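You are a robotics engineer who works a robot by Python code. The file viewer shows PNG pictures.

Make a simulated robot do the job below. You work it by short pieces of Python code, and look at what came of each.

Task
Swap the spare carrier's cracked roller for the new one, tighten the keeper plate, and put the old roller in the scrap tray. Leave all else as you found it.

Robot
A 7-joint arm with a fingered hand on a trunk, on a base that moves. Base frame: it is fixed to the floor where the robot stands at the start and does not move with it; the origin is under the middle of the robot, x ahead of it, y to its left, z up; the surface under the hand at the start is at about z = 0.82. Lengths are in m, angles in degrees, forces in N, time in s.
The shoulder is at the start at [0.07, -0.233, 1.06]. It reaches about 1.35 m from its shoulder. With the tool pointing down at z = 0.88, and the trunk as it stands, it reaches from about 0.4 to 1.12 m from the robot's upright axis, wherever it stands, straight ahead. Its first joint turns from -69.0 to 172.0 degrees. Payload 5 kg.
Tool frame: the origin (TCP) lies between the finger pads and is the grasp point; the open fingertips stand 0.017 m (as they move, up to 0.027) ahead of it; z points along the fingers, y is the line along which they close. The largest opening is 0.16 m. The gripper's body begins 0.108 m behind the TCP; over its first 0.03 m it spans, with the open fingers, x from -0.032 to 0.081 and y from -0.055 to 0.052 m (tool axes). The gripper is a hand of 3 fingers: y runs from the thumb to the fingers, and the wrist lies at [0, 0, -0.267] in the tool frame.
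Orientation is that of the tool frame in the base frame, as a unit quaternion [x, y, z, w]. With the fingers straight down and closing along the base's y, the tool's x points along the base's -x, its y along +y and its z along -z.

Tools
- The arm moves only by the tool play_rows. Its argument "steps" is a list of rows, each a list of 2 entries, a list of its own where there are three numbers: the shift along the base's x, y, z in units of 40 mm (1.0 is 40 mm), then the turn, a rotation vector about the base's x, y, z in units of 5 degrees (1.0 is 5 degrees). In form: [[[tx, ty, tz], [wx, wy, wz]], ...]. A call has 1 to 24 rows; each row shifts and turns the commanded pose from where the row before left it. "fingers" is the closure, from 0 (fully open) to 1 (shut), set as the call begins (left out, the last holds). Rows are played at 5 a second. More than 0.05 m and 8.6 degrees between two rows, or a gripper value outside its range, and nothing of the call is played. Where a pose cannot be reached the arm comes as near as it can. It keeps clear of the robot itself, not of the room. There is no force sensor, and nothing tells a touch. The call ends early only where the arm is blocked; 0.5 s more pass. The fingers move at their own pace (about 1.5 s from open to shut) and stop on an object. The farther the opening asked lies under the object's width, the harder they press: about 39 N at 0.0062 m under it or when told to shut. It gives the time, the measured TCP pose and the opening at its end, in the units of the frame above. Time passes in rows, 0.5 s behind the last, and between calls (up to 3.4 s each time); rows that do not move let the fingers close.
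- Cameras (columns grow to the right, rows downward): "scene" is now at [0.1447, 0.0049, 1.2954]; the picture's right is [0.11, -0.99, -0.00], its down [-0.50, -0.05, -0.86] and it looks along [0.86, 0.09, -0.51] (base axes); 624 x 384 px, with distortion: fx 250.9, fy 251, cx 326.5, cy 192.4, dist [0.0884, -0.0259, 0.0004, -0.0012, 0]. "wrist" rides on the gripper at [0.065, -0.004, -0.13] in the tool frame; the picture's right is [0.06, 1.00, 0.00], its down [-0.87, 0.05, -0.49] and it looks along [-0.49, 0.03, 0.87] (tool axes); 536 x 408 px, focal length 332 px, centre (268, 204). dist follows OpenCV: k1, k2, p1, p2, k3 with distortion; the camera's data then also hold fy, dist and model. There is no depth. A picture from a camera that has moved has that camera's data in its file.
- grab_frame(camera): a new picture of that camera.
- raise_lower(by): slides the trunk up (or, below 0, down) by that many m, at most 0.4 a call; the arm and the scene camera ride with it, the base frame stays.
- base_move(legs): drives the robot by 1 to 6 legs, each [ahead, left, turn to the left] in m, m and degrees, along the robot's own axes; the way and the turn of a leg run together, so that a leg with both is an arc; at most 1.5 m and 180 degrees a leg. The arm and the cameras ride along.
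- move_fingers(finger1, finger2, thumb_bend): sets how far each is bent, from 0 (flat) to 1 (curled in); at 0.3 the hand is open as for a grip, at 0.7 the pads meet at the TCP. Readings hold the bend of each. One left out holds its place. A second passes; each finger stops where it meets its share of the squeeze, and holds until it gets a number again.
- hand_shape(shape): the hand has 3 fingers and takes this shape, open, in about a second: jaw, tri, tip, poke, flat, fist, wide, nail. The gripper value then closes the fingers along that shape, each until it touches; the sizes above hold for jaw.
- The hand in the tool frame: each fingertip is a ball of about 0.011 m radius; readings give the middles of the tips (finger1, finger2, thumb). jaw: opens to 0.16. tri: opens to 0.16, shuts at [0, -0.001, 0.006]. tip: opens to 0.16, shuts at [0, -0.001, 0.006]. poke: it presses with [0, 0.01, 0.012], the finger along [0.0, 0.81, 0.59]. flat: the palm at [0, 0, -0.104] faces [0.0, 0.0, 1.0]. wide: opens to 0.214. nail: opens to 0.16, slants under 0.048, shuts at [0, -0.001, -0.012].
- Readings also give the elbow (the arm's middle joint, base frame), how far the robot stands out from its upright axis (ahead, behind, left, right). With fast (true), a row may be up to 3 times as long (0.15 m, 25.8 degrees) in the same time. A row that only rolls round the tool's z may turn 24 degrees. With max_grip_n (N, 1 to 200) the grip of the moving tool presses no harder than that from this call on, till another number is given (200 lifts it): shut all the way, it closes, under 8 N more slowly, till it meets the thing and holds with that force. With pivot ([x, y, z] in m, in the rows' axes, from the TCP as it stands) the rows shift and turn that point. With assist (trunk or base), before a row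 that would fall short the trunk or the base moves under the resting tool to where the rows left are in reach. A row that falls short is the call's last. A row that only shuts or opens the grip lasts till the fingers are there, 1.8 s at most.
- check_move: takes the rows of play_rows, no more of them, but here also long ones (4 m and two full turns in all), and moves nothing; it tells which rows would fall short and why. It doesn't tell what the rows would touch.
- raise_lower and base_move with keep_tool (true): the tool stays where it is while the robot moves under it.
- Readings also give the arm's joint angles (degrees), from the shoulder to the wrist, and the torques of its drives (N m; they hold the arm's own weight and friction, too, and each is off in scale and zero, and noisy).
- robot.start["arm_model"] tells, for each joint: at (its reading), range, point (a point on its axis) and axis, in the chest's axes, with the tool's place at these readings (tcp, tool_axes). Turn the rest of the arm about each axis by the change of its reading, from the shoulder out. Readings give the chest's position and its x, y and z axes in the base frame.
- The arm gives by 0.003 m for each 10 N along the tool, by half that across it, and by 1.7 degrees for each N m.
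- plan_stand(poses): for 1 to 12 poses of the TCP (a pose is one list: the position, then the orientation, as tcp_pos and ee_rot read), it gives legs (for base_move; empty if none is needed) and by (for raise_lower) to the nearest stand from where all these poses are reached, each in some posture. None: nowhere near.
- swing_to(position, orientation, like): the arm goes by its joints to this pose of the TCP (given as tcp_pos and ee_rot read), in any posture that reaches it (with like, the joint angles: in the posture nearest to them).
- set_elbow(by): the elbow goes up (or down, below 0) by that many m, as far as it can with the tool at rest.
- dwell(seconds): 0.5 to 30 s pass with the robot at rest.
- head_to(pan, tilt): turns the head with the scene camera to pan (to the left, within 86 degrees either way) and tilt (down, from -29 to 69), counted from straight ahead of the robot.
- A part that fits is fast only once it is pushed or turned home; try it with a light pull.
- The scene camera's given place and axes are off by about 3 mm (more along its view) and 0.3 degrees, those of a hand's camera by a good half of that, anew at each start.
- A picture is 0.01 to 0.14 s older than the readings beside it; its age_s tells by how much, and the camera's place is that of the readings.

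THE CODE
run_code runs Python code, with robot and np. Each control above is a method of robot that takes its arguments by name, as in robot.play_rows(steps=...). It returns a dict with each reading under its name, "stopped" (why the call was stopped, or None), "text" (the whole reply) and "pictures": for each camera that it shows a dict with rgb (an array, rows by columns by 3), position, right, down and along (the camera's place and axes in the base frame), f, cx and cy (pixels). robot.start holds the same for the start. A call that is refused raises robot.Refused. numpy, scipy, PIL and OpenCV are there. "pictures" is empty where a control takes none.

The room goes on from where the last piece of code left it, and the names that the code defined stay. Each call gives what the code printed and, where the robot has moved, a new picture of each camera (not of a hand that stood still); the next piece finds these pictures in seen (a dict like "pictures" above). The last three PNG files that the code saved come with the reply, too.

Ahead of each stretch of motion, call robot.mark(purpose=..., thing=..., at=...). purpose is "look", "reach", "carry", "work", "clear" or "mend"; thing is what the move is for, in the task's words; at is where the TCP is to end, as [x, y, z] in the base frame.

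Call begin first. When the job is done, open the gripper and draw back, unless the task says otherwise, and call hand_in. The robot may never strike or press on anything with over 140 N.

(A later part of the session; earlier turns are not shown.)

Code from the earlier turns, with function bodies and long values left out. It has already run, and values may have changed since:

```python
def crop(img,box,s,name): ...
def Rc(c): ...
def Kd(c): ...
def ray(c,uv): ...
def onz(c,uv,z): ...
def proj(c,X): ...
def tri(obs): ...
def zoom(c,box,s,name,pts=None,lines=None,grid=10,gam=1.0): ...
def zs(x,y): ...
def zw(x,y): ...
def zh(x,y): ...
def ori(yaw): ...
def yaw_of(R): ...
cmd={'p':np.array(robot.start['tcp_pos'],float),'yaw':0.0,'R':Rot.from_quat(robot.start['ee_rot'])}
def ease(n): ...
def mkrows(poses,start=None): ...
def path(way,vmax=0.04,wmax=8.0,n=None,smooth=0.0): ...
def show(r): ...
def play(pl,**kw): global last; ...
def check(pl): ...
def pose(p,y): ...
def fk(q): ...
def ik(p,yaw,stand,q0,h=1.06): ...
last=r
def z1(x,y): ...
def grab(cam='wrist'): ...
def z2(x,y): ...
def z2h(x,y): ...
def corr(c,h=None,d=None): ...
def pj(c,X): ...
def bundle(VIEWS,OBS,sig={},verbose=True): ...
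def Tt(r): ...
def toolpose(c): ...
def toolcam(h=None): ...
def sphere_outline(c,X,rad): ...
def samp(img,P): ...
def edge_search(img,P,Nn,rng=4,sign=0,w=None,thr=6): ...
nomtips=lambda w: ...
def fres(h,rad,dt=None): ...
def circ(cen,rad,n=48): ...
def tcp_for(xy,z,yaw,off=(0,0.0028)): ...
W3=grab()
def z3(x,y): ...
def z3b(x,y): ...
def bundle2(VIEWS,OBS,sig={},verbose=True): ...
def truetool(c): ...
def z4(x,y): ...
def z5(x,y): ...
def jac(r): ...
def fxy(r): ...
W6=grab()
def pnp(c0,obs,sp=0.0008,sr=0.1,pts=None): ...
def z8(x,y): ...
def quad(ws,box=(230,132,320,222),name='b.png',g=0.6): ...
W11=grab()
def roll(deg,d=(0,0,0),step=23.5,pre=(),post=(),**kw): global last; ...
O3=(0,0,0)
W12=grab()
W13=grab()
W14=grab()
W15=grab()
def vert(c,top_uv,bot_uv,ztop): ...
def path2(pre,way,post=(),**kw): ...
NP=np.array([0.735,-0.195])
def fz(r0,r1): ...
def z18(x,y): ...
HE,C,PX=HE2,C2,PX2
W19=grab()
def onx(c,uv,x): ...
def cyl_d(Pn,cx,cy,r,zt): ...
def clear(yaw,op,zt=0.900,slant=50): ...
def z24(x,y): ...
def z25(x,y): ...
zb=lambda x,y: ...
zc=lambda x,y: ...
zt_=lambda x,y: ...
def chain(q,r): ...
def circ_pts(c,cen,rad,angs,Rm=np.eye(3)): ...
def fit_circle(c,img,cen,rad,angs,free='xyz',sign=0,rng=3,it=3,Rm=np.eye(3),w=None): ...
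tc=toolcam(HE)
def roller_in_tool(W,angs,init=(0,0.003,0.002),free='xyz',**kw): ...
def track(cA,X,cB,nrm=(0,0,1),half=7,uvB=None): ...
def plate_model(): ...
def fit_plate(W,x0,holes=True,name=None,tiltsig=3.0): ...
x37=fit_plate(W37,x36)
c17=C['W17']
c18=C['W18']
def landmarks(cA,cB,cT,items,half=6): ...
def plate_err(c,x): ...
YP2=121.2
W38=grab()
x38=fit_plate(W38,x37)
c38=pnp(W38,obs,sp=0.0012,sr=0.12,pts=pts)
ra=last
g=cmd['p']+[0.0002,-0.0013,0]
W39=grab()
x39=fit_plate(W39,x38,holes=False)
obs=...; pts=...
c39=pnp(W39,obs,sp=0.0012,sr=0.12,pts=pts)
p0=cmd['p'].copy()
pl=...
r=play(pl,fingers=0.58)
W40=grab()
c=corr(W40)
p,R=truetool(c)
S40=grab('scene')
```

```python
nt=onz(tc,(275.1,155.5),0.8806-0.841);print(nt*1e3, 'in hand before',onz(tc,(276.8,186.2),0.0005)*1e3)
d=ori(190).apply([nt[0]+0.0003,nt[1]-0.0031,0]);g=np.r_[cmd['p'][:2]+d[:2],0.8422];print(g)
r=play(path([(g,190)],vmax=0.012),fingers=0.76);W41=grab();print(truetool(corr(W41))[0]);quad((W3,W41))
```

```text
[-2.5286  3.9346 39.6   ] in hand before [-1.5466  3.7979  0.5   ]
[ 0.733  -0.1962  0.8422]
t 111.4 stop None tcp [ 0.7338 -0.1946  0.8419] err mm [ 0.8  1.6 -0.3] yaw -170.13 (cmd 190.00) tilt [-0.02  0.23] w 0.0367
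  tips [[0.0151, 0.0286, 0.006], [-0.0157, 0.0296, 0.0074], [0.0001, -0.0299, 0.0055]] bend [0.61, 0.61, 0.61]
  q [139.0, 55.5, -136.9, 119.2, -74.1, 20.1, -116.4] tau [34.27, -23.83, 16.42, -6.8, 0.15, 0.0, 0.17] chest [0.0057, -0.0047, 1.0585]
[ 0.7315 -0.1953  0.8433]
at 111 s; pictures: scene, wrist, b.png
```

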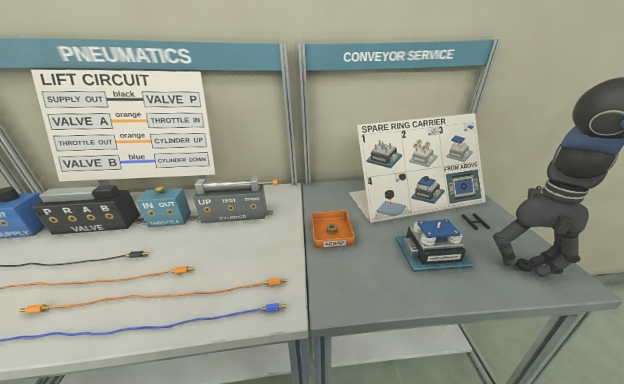

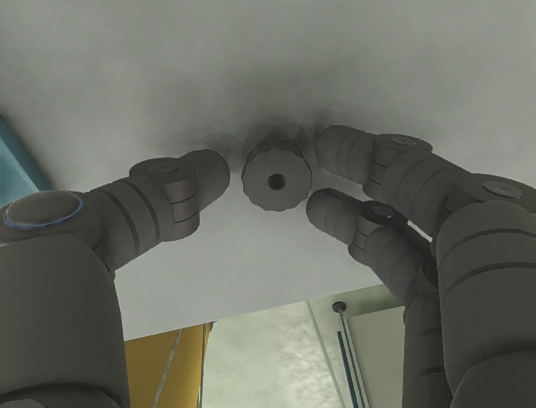

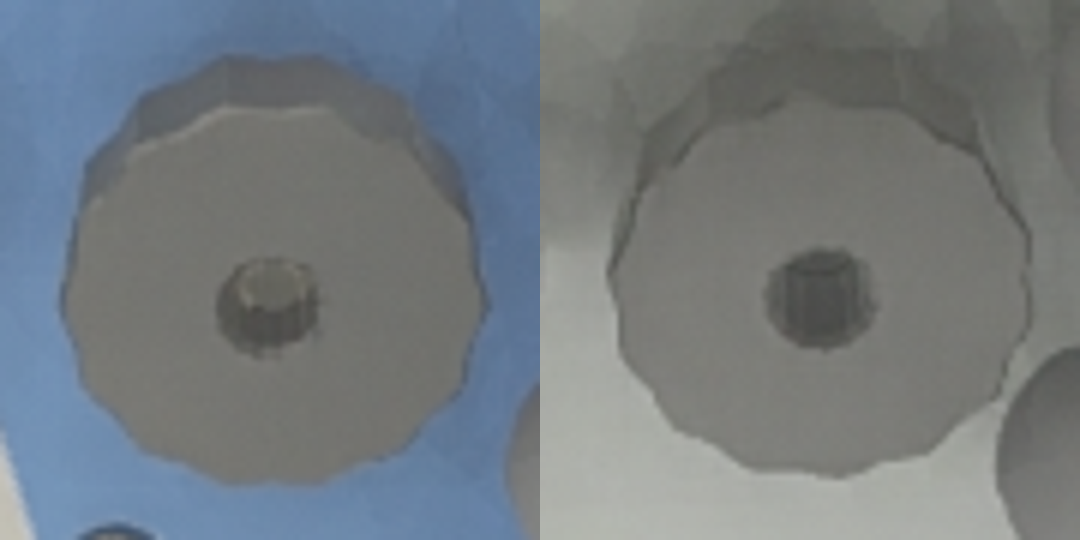

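```python
ra=last;r=play([(cmd['p'],190)],fingers=1.0,max_grip_n=200);print(fxy(r),fz(ra,r));W42=grab()
p0=cmd['p'].copy();AXN=PX['stud'][:2].copy();gN=tcp_for(AXN,0.949,258,(-0.0005,0.0034))
pl=path2([(p0+[0,0,0.003],190),(p0+[0,0,0.012],190)],[(p0+[-0.002,0.006,0.05],195),((0.722,-0.135,0.945),215),((0.703,-0.035,0.968),248),((*gN[:2],0.96),258)],[((*gN[:2],0.953),258),(gN,258)],wmax=8.3);print(len(pl))
assert 0.017<r['gripper_width']<0.027
robot.mark(purpose='carry',thing="keeper plate's thumb nut",at=[*gN[:2],0.931])
r=play(pl);print(fxy(r));W43=grab();c=corr(W43);p,R=truetool(c);print(p,yaw_of(R))
quad((W15,W42,W43))
zoom(W43,(170,10,380,250),5,'a.png',pts=pj(c,np.array([PX[k] for k in PX if k[0] in 'ps'])),gam=0.75)
```

```text
t 112.5 stop None tcp [ 0.7339 -0.1945  0.8416] err mm [ 0.9  1.7 -0.6] yaw -170.13 (cmd 190.00) tilt [-0.02  0.23] w 0.0226
  tips [[0.015, 0.0216, 0.0064], [-0.0157, 0.0191, 0.0062], [-0.0004, -0.0211, 0.0041]] bend [0.65, 0.65, 0.64]
  q [139.0, 55.5, -136.9, 119.2, -74.1, 20.1, -116.4] tau [34.49, -23.16, 16.71, -6.07, 0.08, 0.03, 0.25] chest [0.0057, -0.0046, 1.0585]
[ 0.2 -0. ] [-0.5 -0.1  0.4]
15
t 115.9 stop None tcp [0.6966 0.0029 0.9476] err mm [-0.   2.4 -1.4] yaw -102.18 (cmd 258.00) tilt [-0.31  0.2 ] w 0.0226
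  tips [[0.015, 0.0216, 0.0064], [-0.0157, 0.0191, 0.0062], [0.0, -0.0211, 0.0036]] bend [0.65, 0.65, 0.64]
  q [140.1, 36.3, -127.1, 116.7, -69.0, 32.7, -166.5] tau [40.11, -12.44, 15.45, -9.31, 0.06, -0.02, 0.16] chest [0.0055, -0.0027, 1.0587]
[ 0.3 -0. ]
[0.6964 0.0016 0.9493] -102.21611431315335
at 116 s; pictures: scene, wrist, b.png, a.png
```

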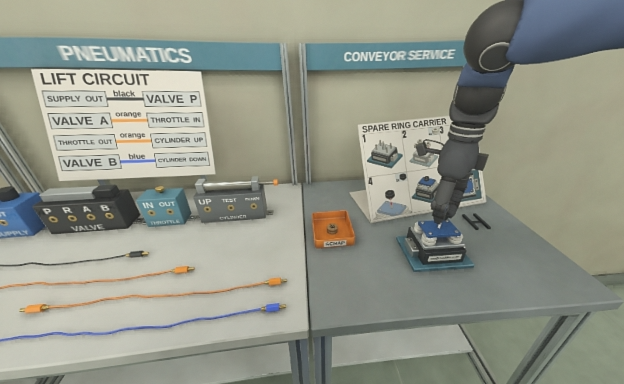

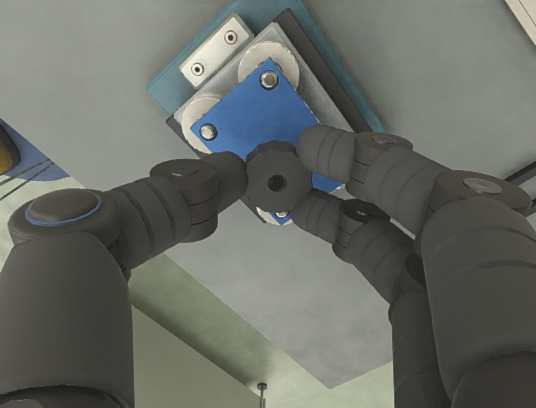

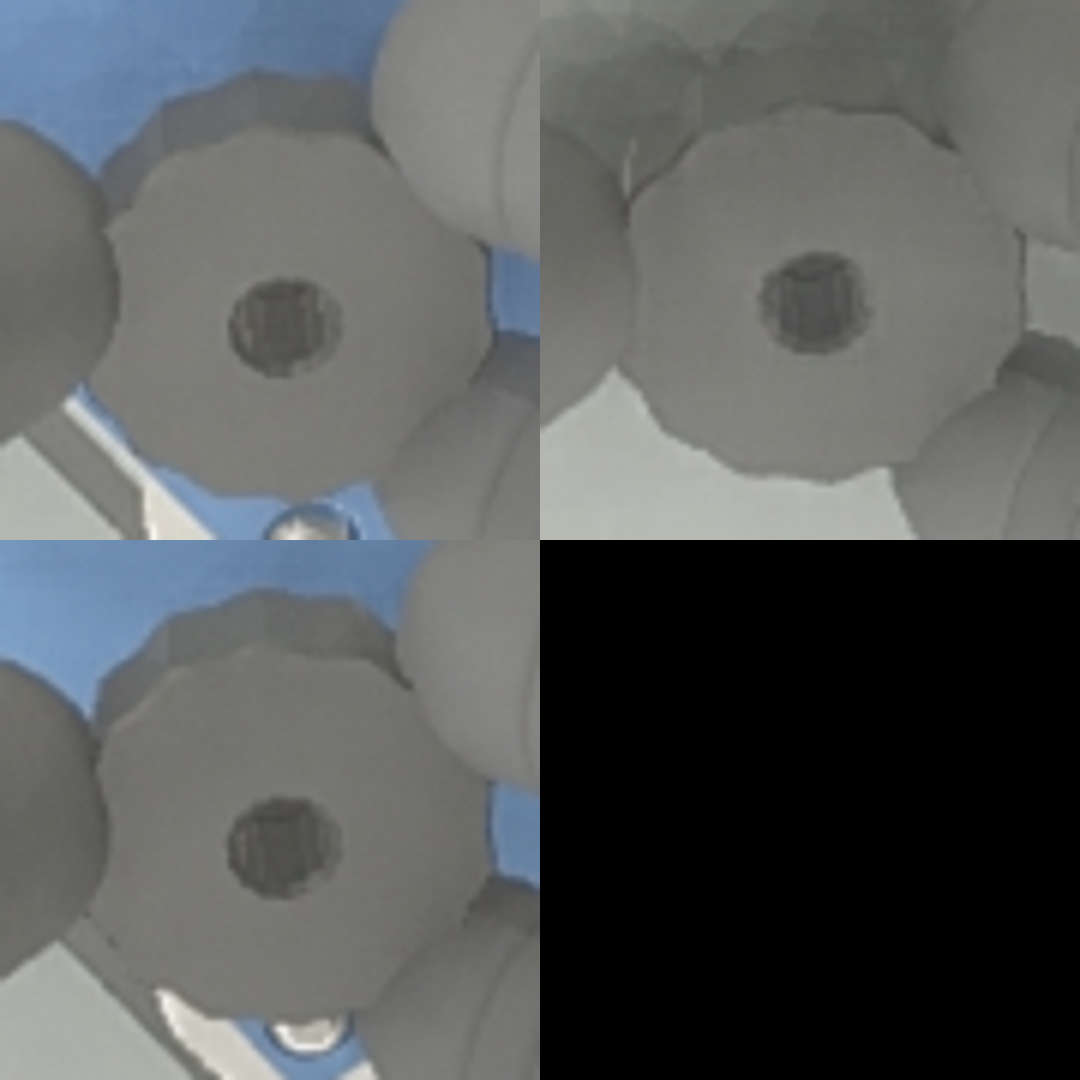

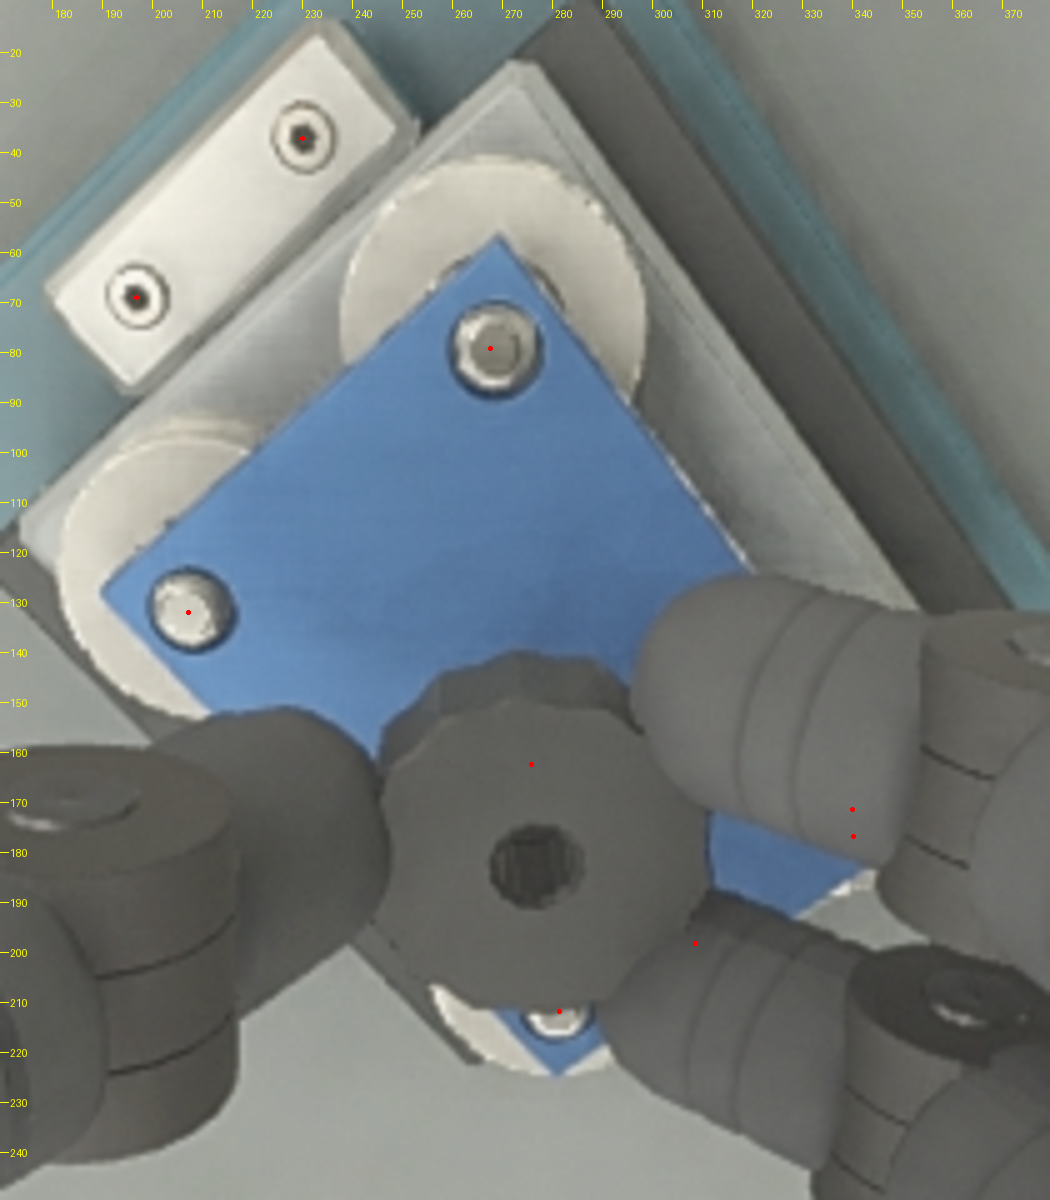

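```python
c43=pnp(W43,dict(pinCr=z8(187,613),pinFL=z8(493,350),sL1=z8(137,297),sL2=z8(303,138)),sp=0.001,sr=0.12)
q6=lambda x,y:np.array((230+x/6-.5,132+y/6-.5))
for z in (0,0.0005,0.001): print('W15',z,onz(tc,q6(285,328),z)*1e3)
for z in (0.001,0.002,0.003): print('W43',z,onz(tc,q6(284,307),z)*1e3)
p43,R43=truetool(c43)
nin=onz(tc,q6(284,307),0.002);print('offset world',(p43+R43.apply(nin+[0,0,0.02])-PX['stud'])*1e3)
```

```text
pnp d [-0.11 -0.03 -0.66] [0.   0.01 0.08] res 0.31 tool [0.6963 0.0015 0.9487] yaw -102.13 [-0.26  0.21] stud in tool [-1.48  4.   26.9 ]
W15 0 [-1.2759  3.853   0.    ]
W15 0.0005 [-1.5251  3.8844  0.5   ]
W15 0.001 [-1.7743  3.9158  1.    ]
W43 0.001 [-0.0698  3.7162  1.    ]
W43 0.002 [-0.5552  3.7774  2.    ]
W43 0.003 [-1.0406  3.8387  3.    ]
offset world [0.0025 0.934  4.8993]
at 116 s; pictures: none, as the robot has not moved
```

```python
ra=last;g=cmd['p']+[0,-0.001,0]
r=play([(g+[0,0,dz],258) for dz in (-0.0015,-0.004,-0.006,-0.008,-0.010)]);print(fxy(r),fz(ra,r));W44=grab();c=corr(W44);p,R=truetool(c);print(p,yaw_of(R));quad((W43,W44))
zoom(W44,(170,10,380,250),5,'a.png',pts=pj(c,np.array([PX[k] for k in PX if k[0] in 'ps'])),gam=0.75)
```

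```text
t 117.2 stop None tcp [0.697  0.0005 0.9386] err mm [ 0.4  1.  -0.4] yaw -102.18 (cmd 258.00) tilt [-0.31  0.2 ] w 0.0226
  tips [[0.015, 0.0216, 0.0064], [-0.0157, 0.0191, 0.0062], [0.0, -0.0211, 0.0036]] bend [0.65, 0.65, 0.64]
  q [139.3, 36.6, -127.2, 117.1, -68.7, 31.7, -166.3] tau [39.88, -11.96, 15.06, -9.04, 0.17, 0.05, 0.24] chest [0.0055, -0.0027, 1.0586]
[0.1 0.3] [-0.2  0.1 -0.8]
[0.6975 0.0003 0.94  ] -102.09955556202938
at 117 s; pictures: scene, wrist, b.png, a.png
```

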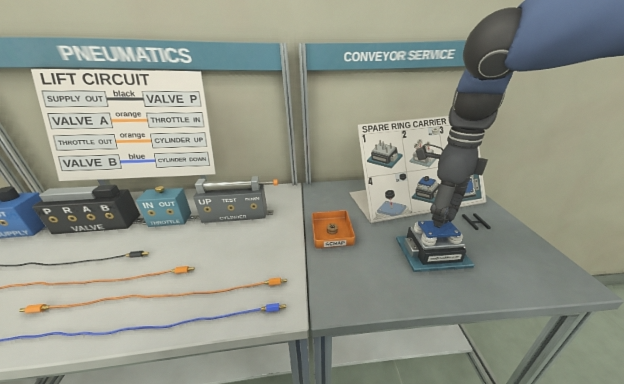

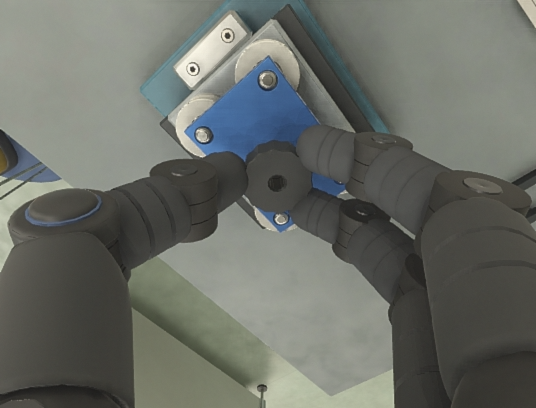

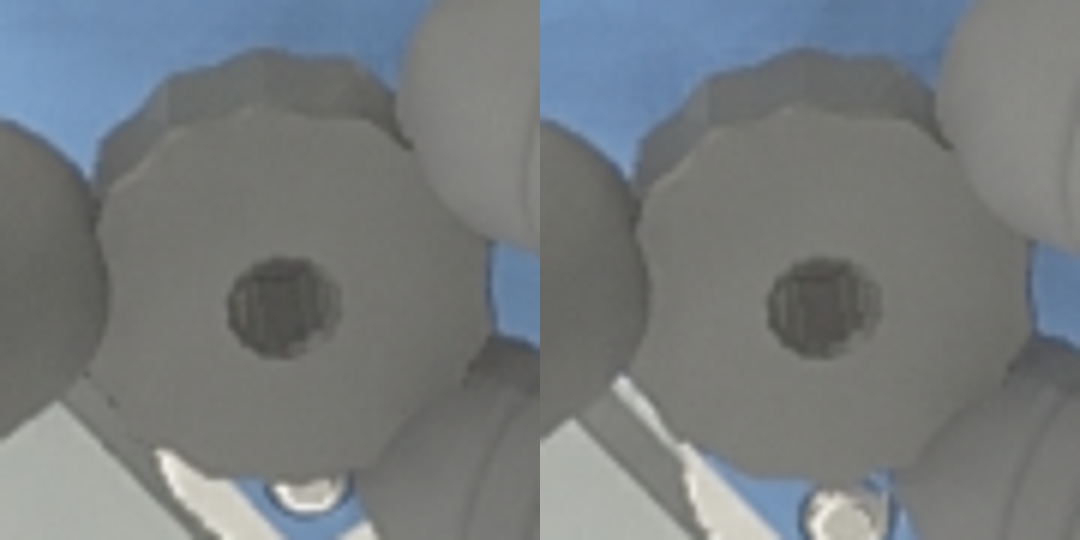

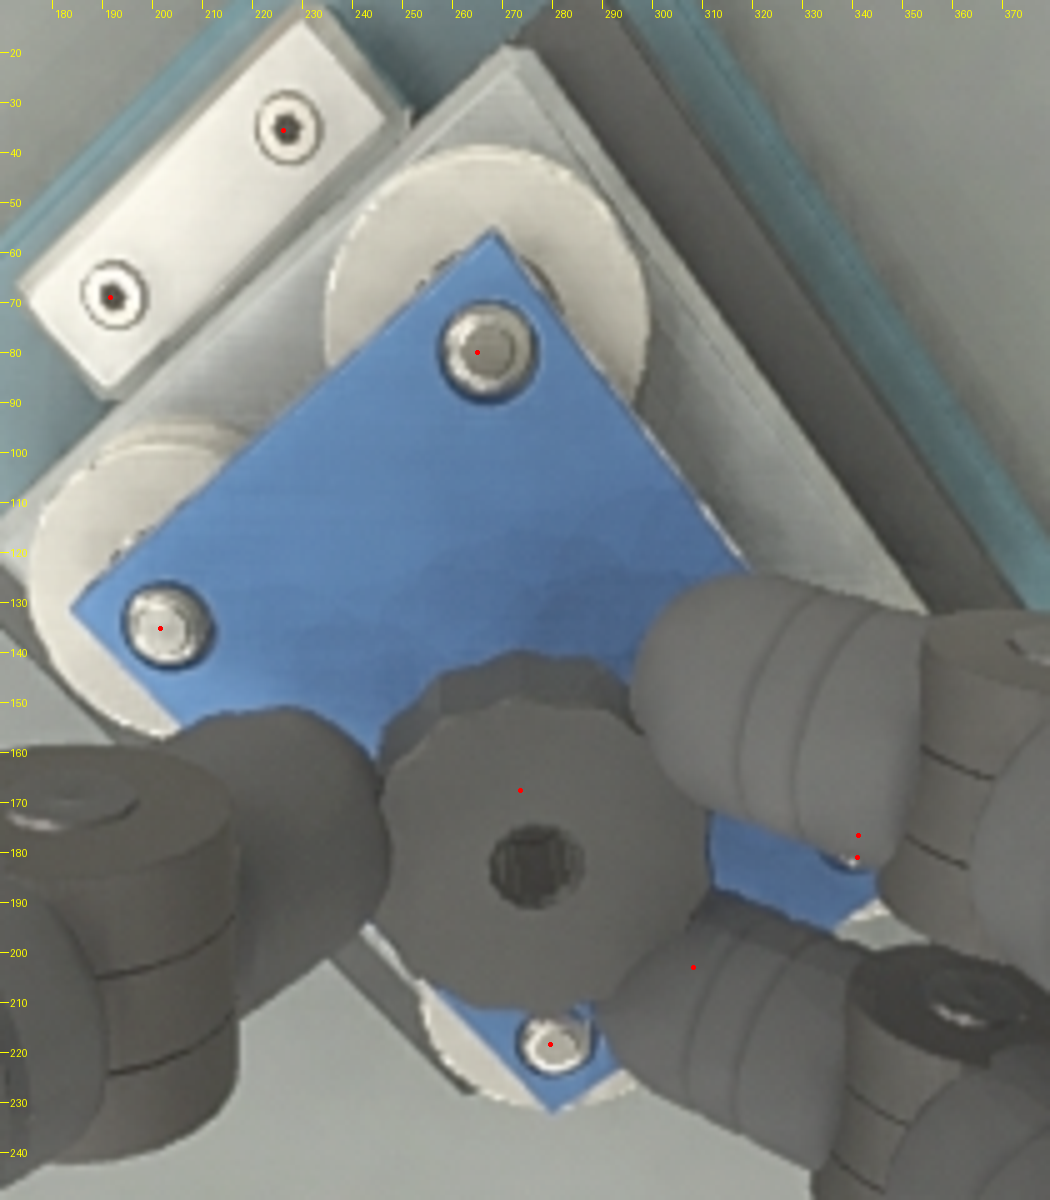

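```python
ra=last;g=cmd['p'].copy()
r=play([(g+[0,0,dz],258) for dz in (-0.002,-0.005,-0.0075,-0.0095)]);print(fxy(r),fz(ra,r));W45=grab();c=corr(W45);p,R=truetool(c);print(p,yaw_of(R));quad((W44,W45,W13,W11))
zoom(W45,(170,10,380,250),5,'a.png',pts=pj(c,np.array([PX[k] for k in PX if k[0] in 'ps'])),gam=0.75)
```

```text
t 118.3 stop None tcp [0.6968 0.001  0.9292] err mm [ 0.2  1.5 -0.3] yaw -102.09 (cmd 258.00) tilt [-0.05  0.25] w 0.0227
  tips [[0.015, 0.0209, 0.005], [-0.0157, 0.0191, 0.0062], [0.0, -0.0211, 0.0039]] bend [0.65, 0.65, 0.64]
  q [139.1, 36.5, -128.0, 117.7, -67.5, 30.8, -165.6] tau [40.36, -12.16, 15.25, -8.61, -0.12, 0.45, 0.2] chest [0.0064, -0.0034, 1.0604]
[-1.4 -0.6] [-1.5 -0.9  1.2]
[0.6971 0.001  0.9304] -102.17987226647482
at 118 s; pictures: scene, wrist, b.png, a.png
```

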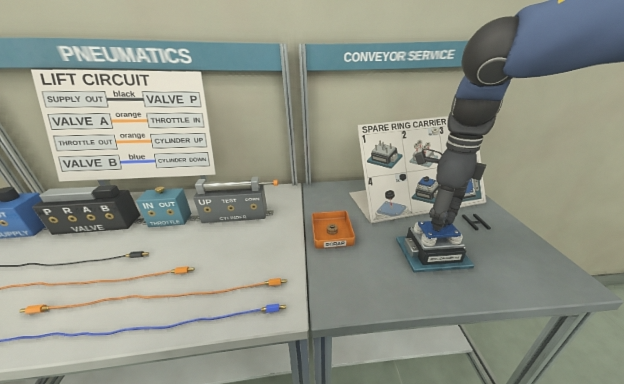

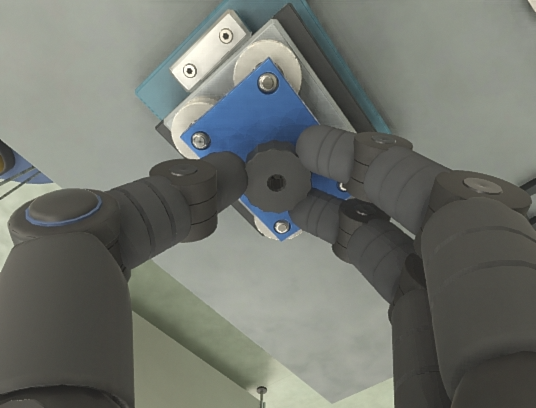

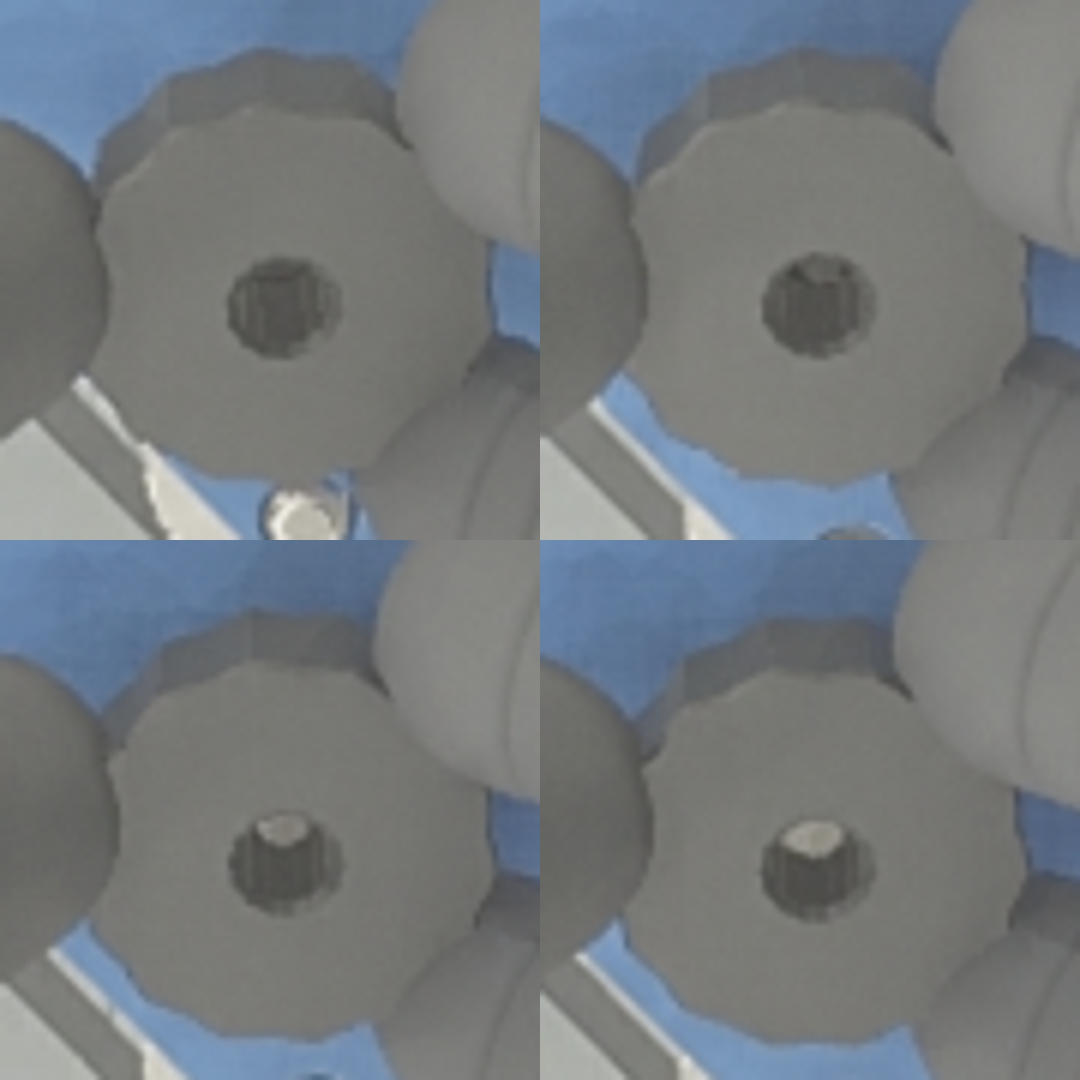

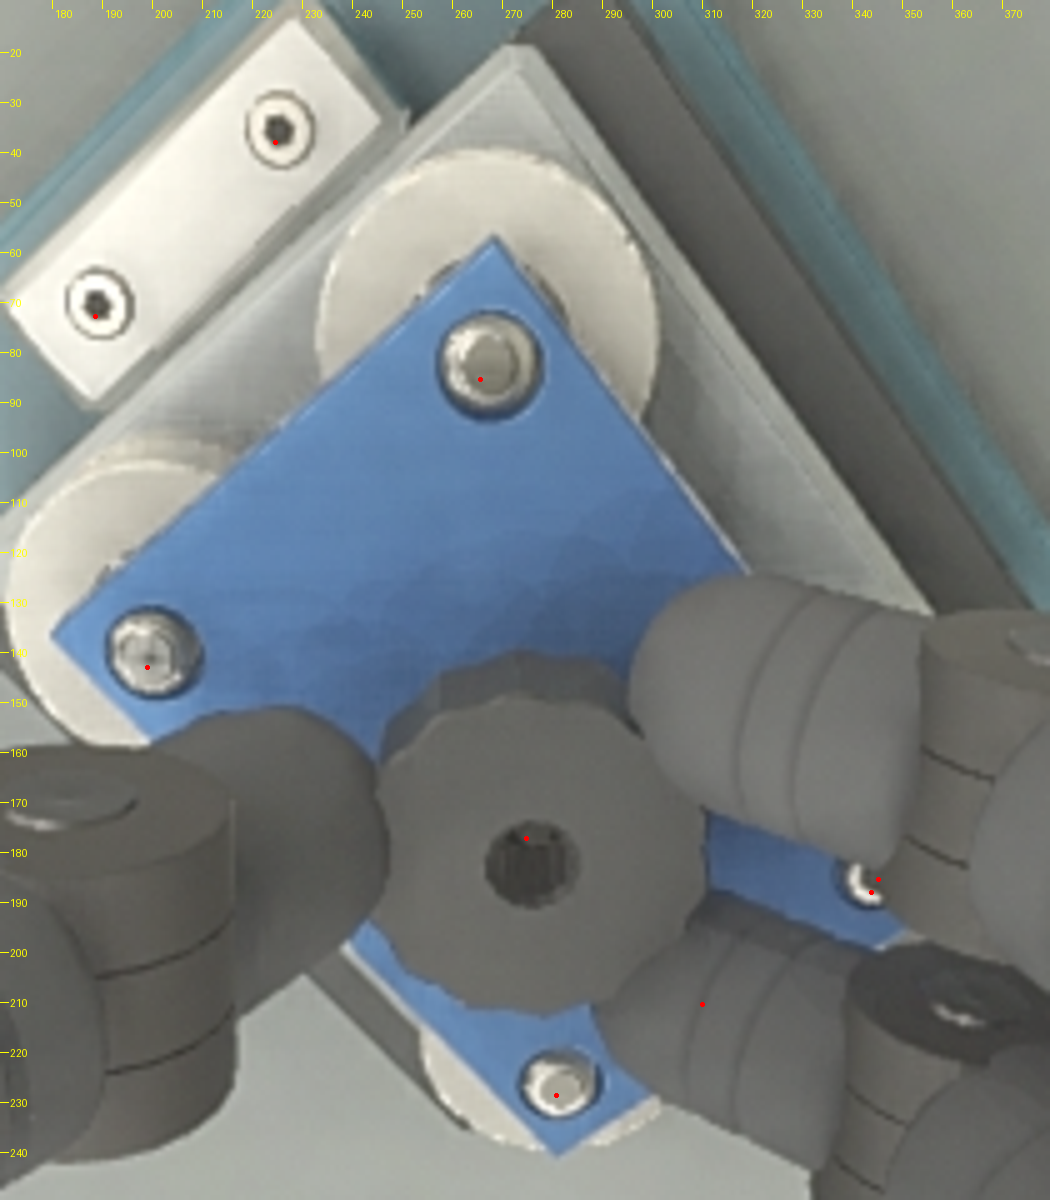

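```python
c45=pnp(W45,dict(pinCr=z8(152,656),pinFL=z8(489,365),pinNR=z8(560,1087),sL1=z8(97,304),sL2=z8(278,130)),sp=0.001,sr=0.12)
p,R=truetool(c45);s_=R.inv().apply(PX['stud']-p);OFF=np.array([s_[0],s_[1],0]);print(OFF)
robot.mark(purpose='work',thing="keeper plate's thumb nut",at=[*AXN,0.927])
r=roll(-334,d=(0,0,-0.001),pre=[(0.0002,0,-0.0015)])
W46=grab();c=corr(W46);p,R=truetool(c);print(p,yaw_of(R));quad((W45,W46,W14,W12))
zoom(W46,(170,10,380,250),5,'a.png',pts=pj(c,np.array([PX[k] for k in PX if k[0] in 'ps'])),gam=0.75)
```

```text
pnp d [-1.03 -0.89 -0.25] [-0.08 -0.1   0.08] res 0.48 tool [ 0.6964 -0.0001  0.9302] yaw -102.10 [0.02 0.1 ] stud in tool [0.14 3.46 8.51]
[0.0001 0.0035 0.    ]
t 122.4 stop None tcp [0.697  0.0002 0.928 ] err mm [0.1 2.2 1. ] yaw -76.10 (cmd -76.00) tilt [-0.09  0.07] w 0.0234
  tips [[0.0153, 0.0195, 0.005], [-0.0157, 0.0191, 0.0062], [0.0, -0.0211, 0.0039]] bend [0.66, 0.66, 0.64]
  q [135.0, 38.6, -122.3, 117.4, -72.8, 29.0, 167.4] tau [37.91, -12.28, 13.6, -8.2, -0.44, -0.16, 0.06] chest [0.0051, -0.0039, 1.0605]
  Fxy [ 0.9 -1.5]
[ 0.6977 -0.0005  0.9294] -76.23507266266176
at 122 s; pictures: scene, wrist, b.png, a.png
```

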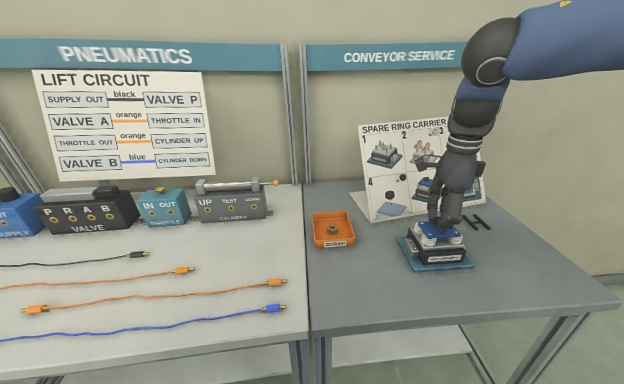

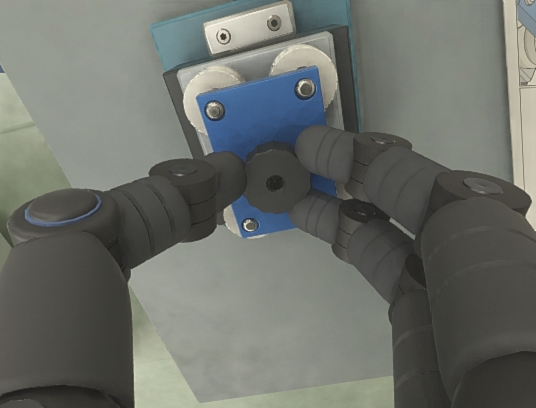

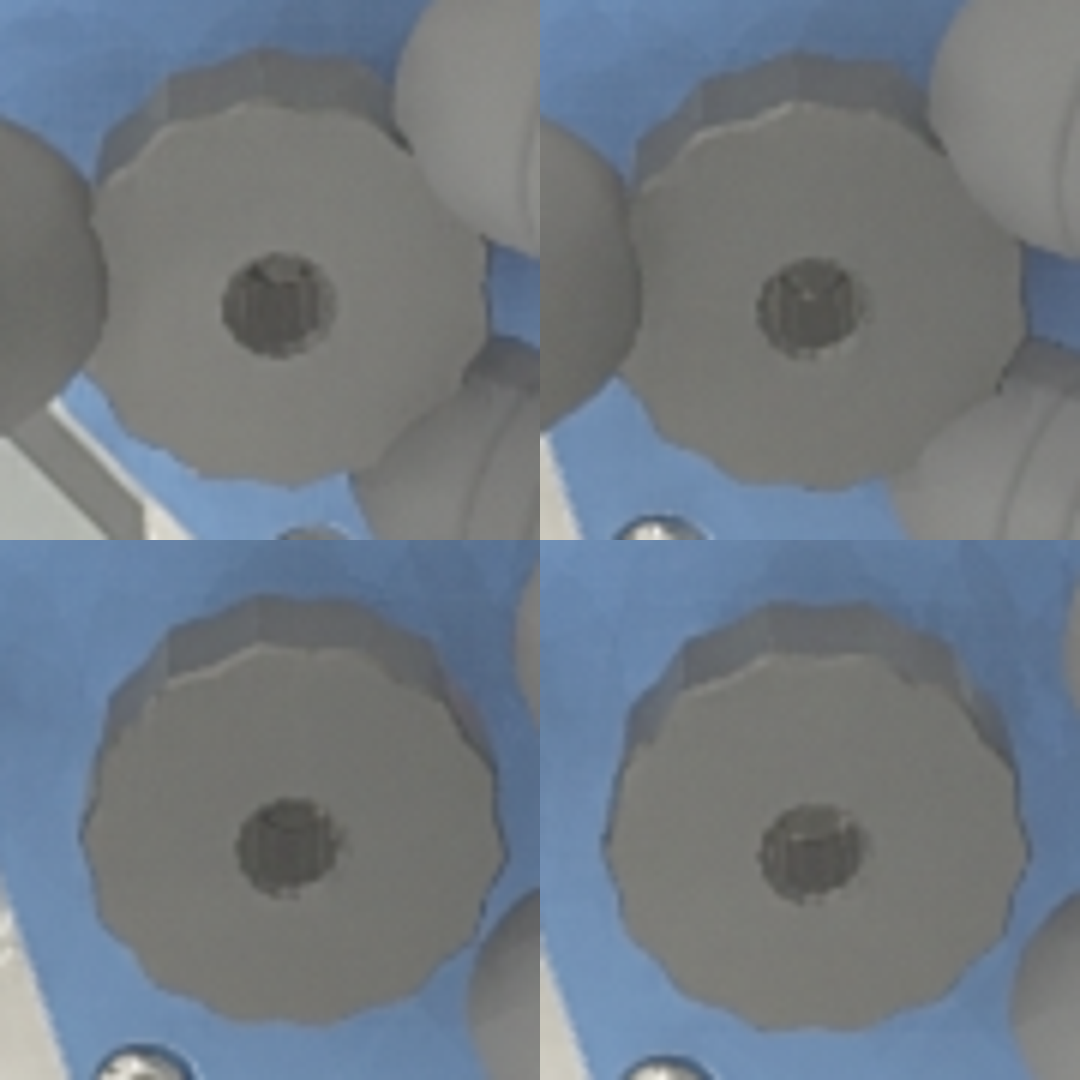

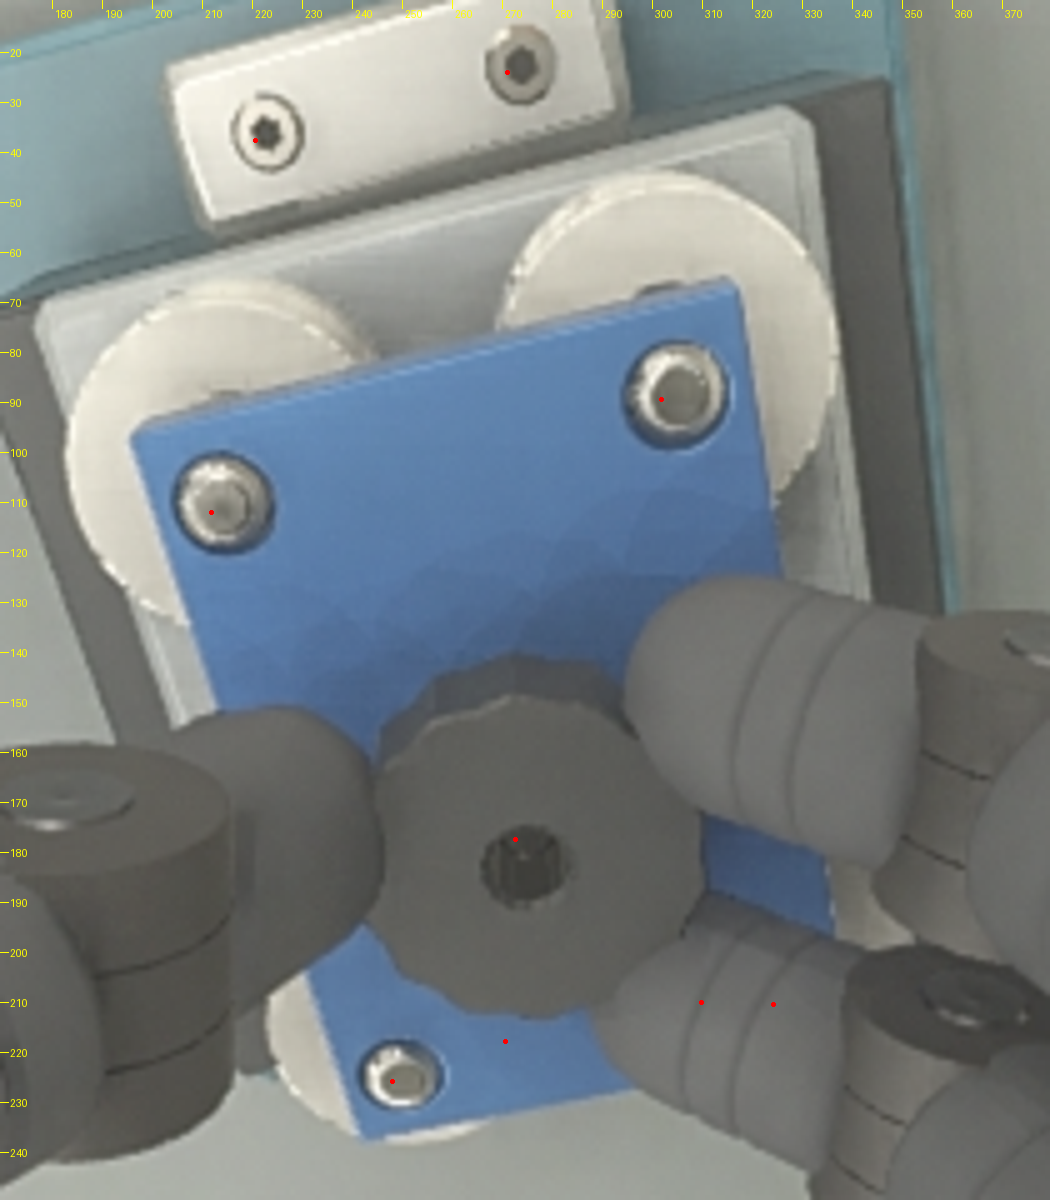

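```python
c46=pnp(W46,dict(pinCr=z8(225,507),pinFL=z8(682,395),pinNR=z8(408,1080),sL1=z8(266,132),sL2=z8(521,64)),sp=0.001,sr=0.12)
OFF=np.array([-0.0004,0.0034,0])
Ws=[]
for k in range(2):
    r=roll(334,pre=[O3],d=(0,0,0.0003),fingers=0.76);Ws.append(grab())
    r=roll(-334,d=(0,0,-0.001),pre=[O3],fingers=1.0);Ws.append(grab());print(truetool(corr(Ws[-1]))[0])
    if abs(r['joint torques'][6]-0.15)>0.25: break
quad(Ws);W47=Ws[-1]
zoom(W47,(170,10,380,250),5,'a.png',pts=pj(corr(W47),np.array([PX[k] for k in PX if k[0] in 'ps'])),gam=0.75)
```

```text
pnp d [-1.4  -0.84 -1.16] [-0.11 -0.09 -0.06] res 0.38 tool [ 0.6964 -0.0016  0.9283] yaw -76.30 [ 0.23 -0.02] stud in tool [0.1  3.48 6.62]
t 127.5 stop None tcp [0.6961 0.0013 0.9269] err mm [-0.9  1.8 -0.4] yaw -101.77 (cmd 258.00) tilt [-0.04  0.41] w 0.0379
  tips [[0.0149, 0.0296, 0.0059], [-0.0153, 0.0297, 0.0075], [0.0005, -0.0311, 0.0054]] bend [0.6, 0.61, 0.61]
  q [144.7, 32.4, -137.3, 118.5, -58.0, 32.8, -163.8] tau [38.43, -11.4, 12.81, -10.43, 0.03, 0.11, 0.11] chest [0.0052, -0.0037, 1.0602]
  Fxy [-0.1 -0.1]
t 132.4 stop None tcp [ 0.6963 -0.0007  0.9246] err mm [-0.6  1.3 -1.7] yaw -76.10 (cmd -76.00) tilt [0. 0.] w 0.0221
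  tips [[0.0151, 0.0199, 0.006], [-0.0148, 0.0206, 0.0061], [-0.0005, -0.0198, 0.0039]] bend [0.66, 0.65, 0.65]
  q [134.9, 38.6, -122.5, 117.7, -72.5, 28.7, 167.6] tau [40.46, -10.81, 14.21, -9.39, -0.59, -0.5, 0.15] chest [0.0053, -0.0038, 1.0607]
  Fxy [ 2.2 -2. ]
[ 0.6969 -0.0008  0.9252]
t 137.6 stop None tcp [0.6973 0.0018 0.9242] err mm [ 0.3  2.3 -2.4] yaw -102.02 (cmd 258.00) tilt [-0.25 -0.06] w 0.0385
  tips [[0.015, 0.0302, 0.0054], [-0.0151, 0.0299, 0.0057], [0.0007, -0.0305, 0.0046]] bend [0.6, 0.6, 0.61]
  q [144.6, 32.1, -137.5, 118.3, -58.1, 32.9, -163.6] tau [37.73, -12.0, 13.07, -9.76, 0.17, 0.06, 0.01] chest [0.0052, -0.0036, 1.0601]
  Fxy [0.  0.3]
t 142.7 stop None tcp [0.6963 0.0001 0.9234] err mm [-0.6  2.1 -2.2] yaw -76.19 (cmd -76.00) tilt [-0.09  0.07] w 0.0221
  tips [[0.0153, 0.0194, 0.0044], [-0.0152, 0.0215, 0.0062], [-0.0001, -0.0196, 0.0041]] bend [0.66, 0.65, 0.65]
  q [134.6, 38.7, -122.1, 117.6, -72.8, 28.7, 167.8] tau [41.7, -10.74, 15.2, -8.95, -0.71, -0.29, 0.27] chest [0.0056, -0.0038, 1.0603]
  Fxy [ 1.4 -2.3]
[ 0.6964 -0.0007  0.9246]
at 143 s; pictures: scene, wrist, b.png, a.png
```

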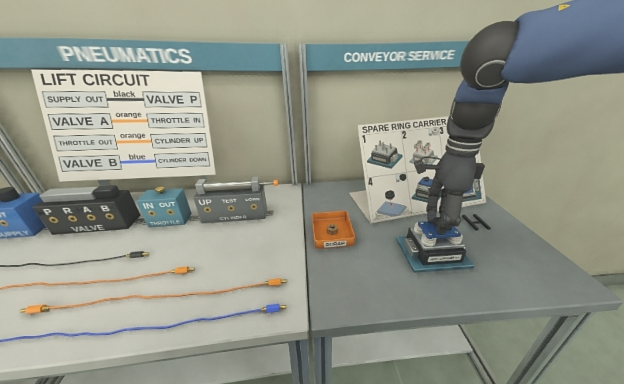

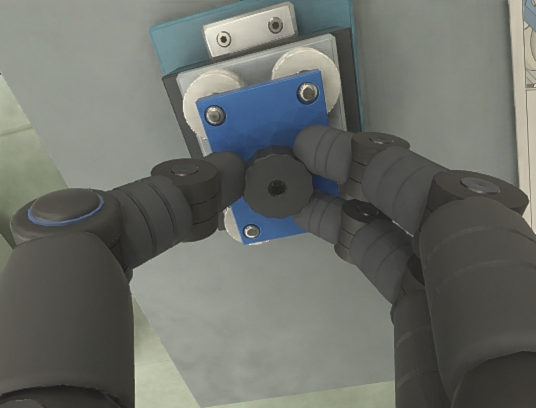

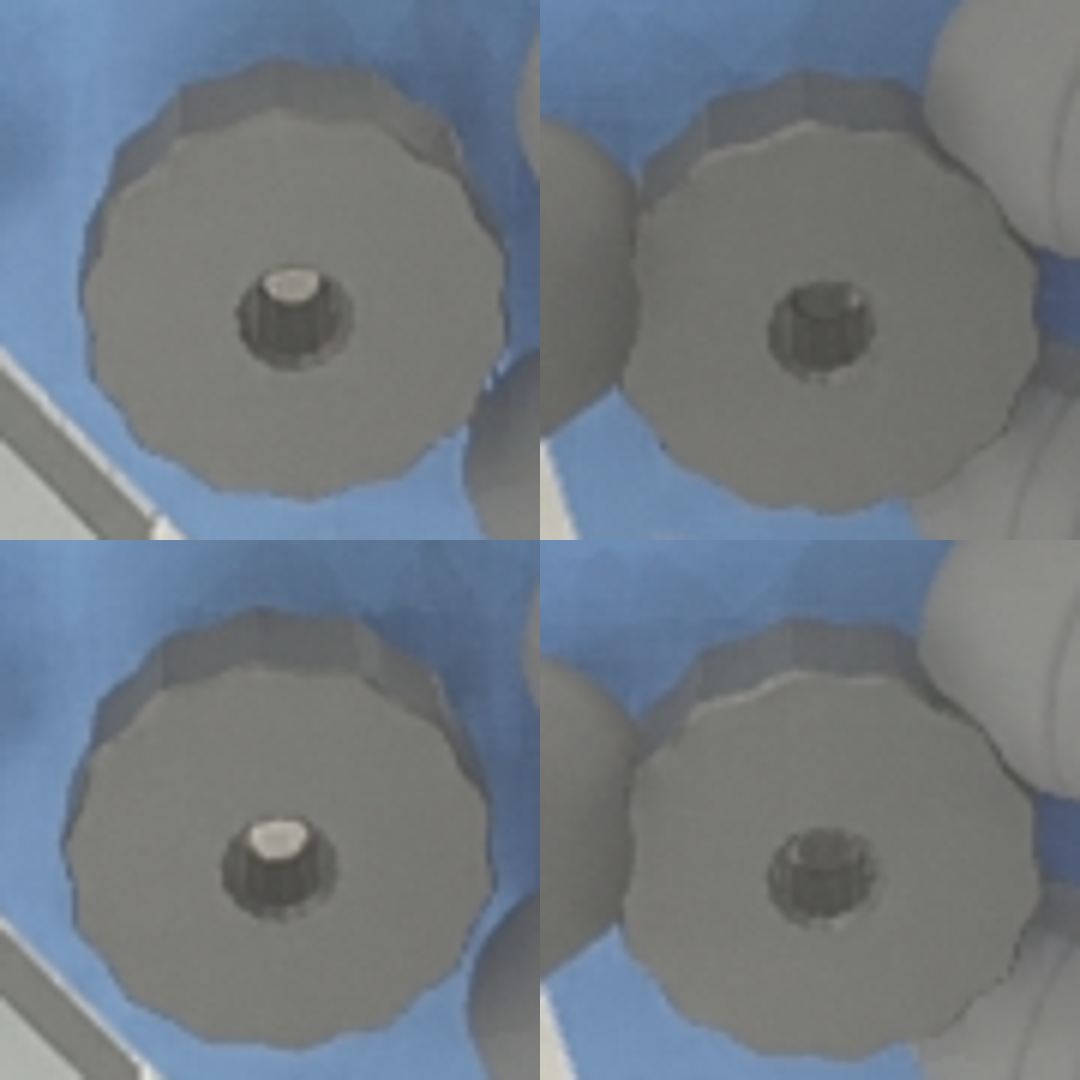

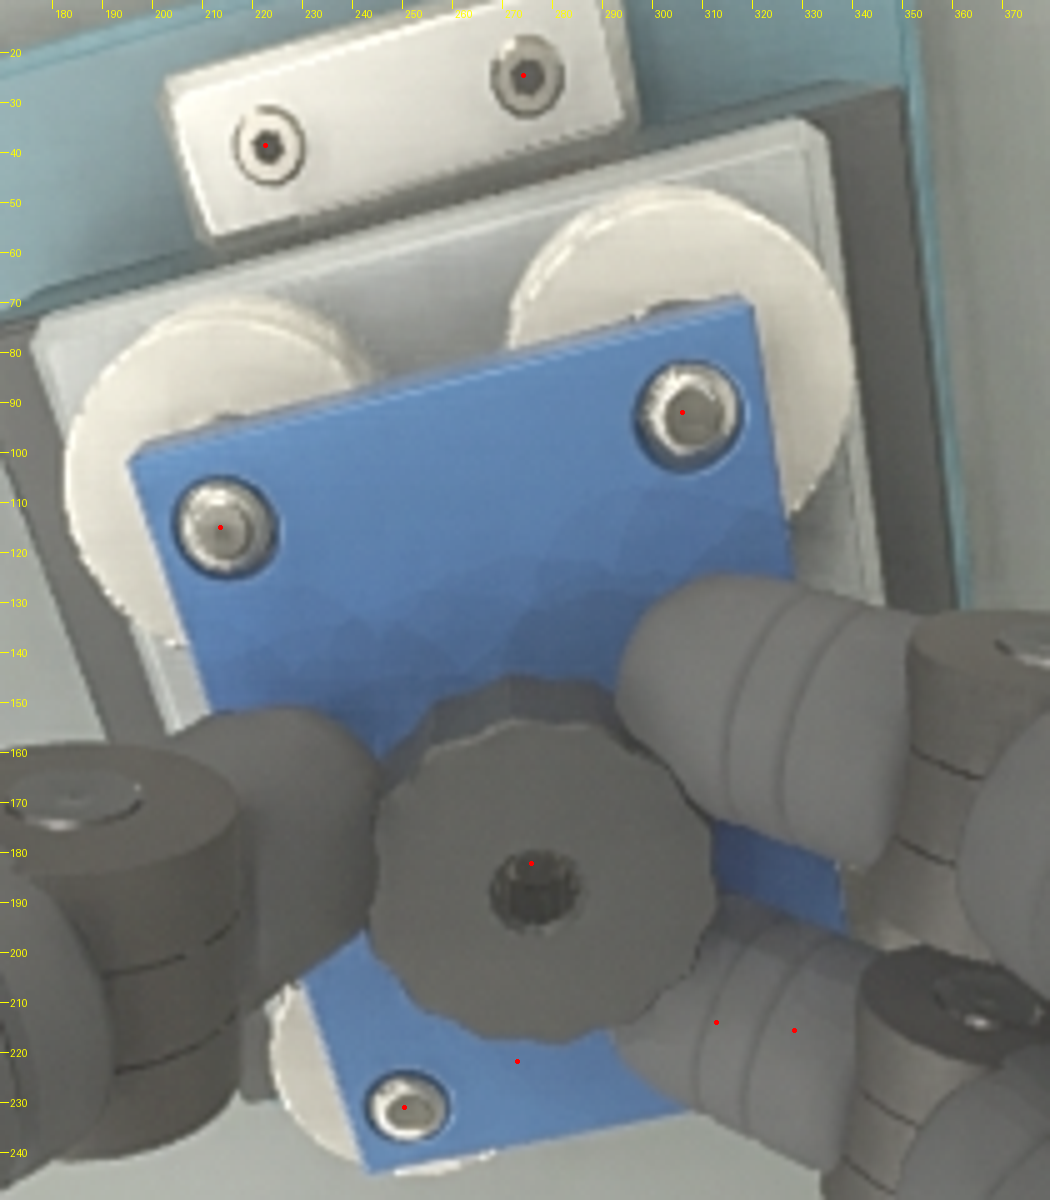

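```python
c47=pnp(W47,dict(pinCr=z8(224,530),pinFL=z8(693,416),pinNR=z8(408,1112),sL1=z8(268,146),sL2=z8(527,76)),sp=0.001,sr=0.12)
r=roll(334,pre=[O3,(0,0.0003,0.002)],fingers=0.76);W48=grab()
r=roll(-334,d=(0,0,-0.0008),pre=[O3],fingers=1.0);W49=grab();print(truetool(corr(W49))[0])
quad((W48,W49,W6,W3))
zoom(W49,(170,10,380,250),5,'a.png',pts=pj(corr(W49),np.array([PX[k] for k in PX if k[0] in 'ps'])),gam=0.75)
```

```text
pnp d [-0.74 -0.1  -1.  ] [-0.01 -0.08  0.04] res 0.64 tool [ 0.6959 -0.0008  0.9236] yaw -76.25 [-0.02  0.06] stud in tool [-0.75  3.86  1.9 ]
t 147.9 stop None tcp [0.6971 0.0014 0.9271] err mm [ 0.1  1.6 -0.5] yaw -102.34 (cmd 258.00) tilt [-0.16  0.02] w 0.0404
  tips [[0.0154, 0.0303, 0.0065], [-0.0149, 0.0299, 0.0056], [-0.0002, -0.0306, 0.0044]] bend [0.6, 0.6, 0.6]
  q [144.6, 32.3, -137.3, 118.3, -58.2, 33.0, -163.5] tau [38.25, -11.64, 12.64, -10.42, 0.02, 0.12, 0.15] chest [0.0041, -0.0034, 1.0604]
  Fxy [-0.2 -0.2]
t 152.7 stop None tcp [0.6966 0.0001 0.9228] err mm [-0.3  1.8 -4. ] yaw -76.19 (cmd -76.00) tilt [-0.07 -0.09] w 0.0238
  tips [[0.015, 0.0204, 0.0056], [-0.0147, 0.0198, 0.0063], [-0.0005, -0.0216, 0.0033]] bend [0.66, 0.65, 0.64]
  q [134.7, 38.6, -122.1, 117.5, -72.9, 28.8, 167.6] tau [41.02, -11.04, 15.05, -8.76, -0.45, -0.31, 0.12] chest [0.0045, -0.0036, 1.0603]
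  Fxy [ 1.5 -1.6]
[ 0.6966 -0.0005  0.9237]
at 153 s; pictures: scene, wrist, b.png, a.png
```

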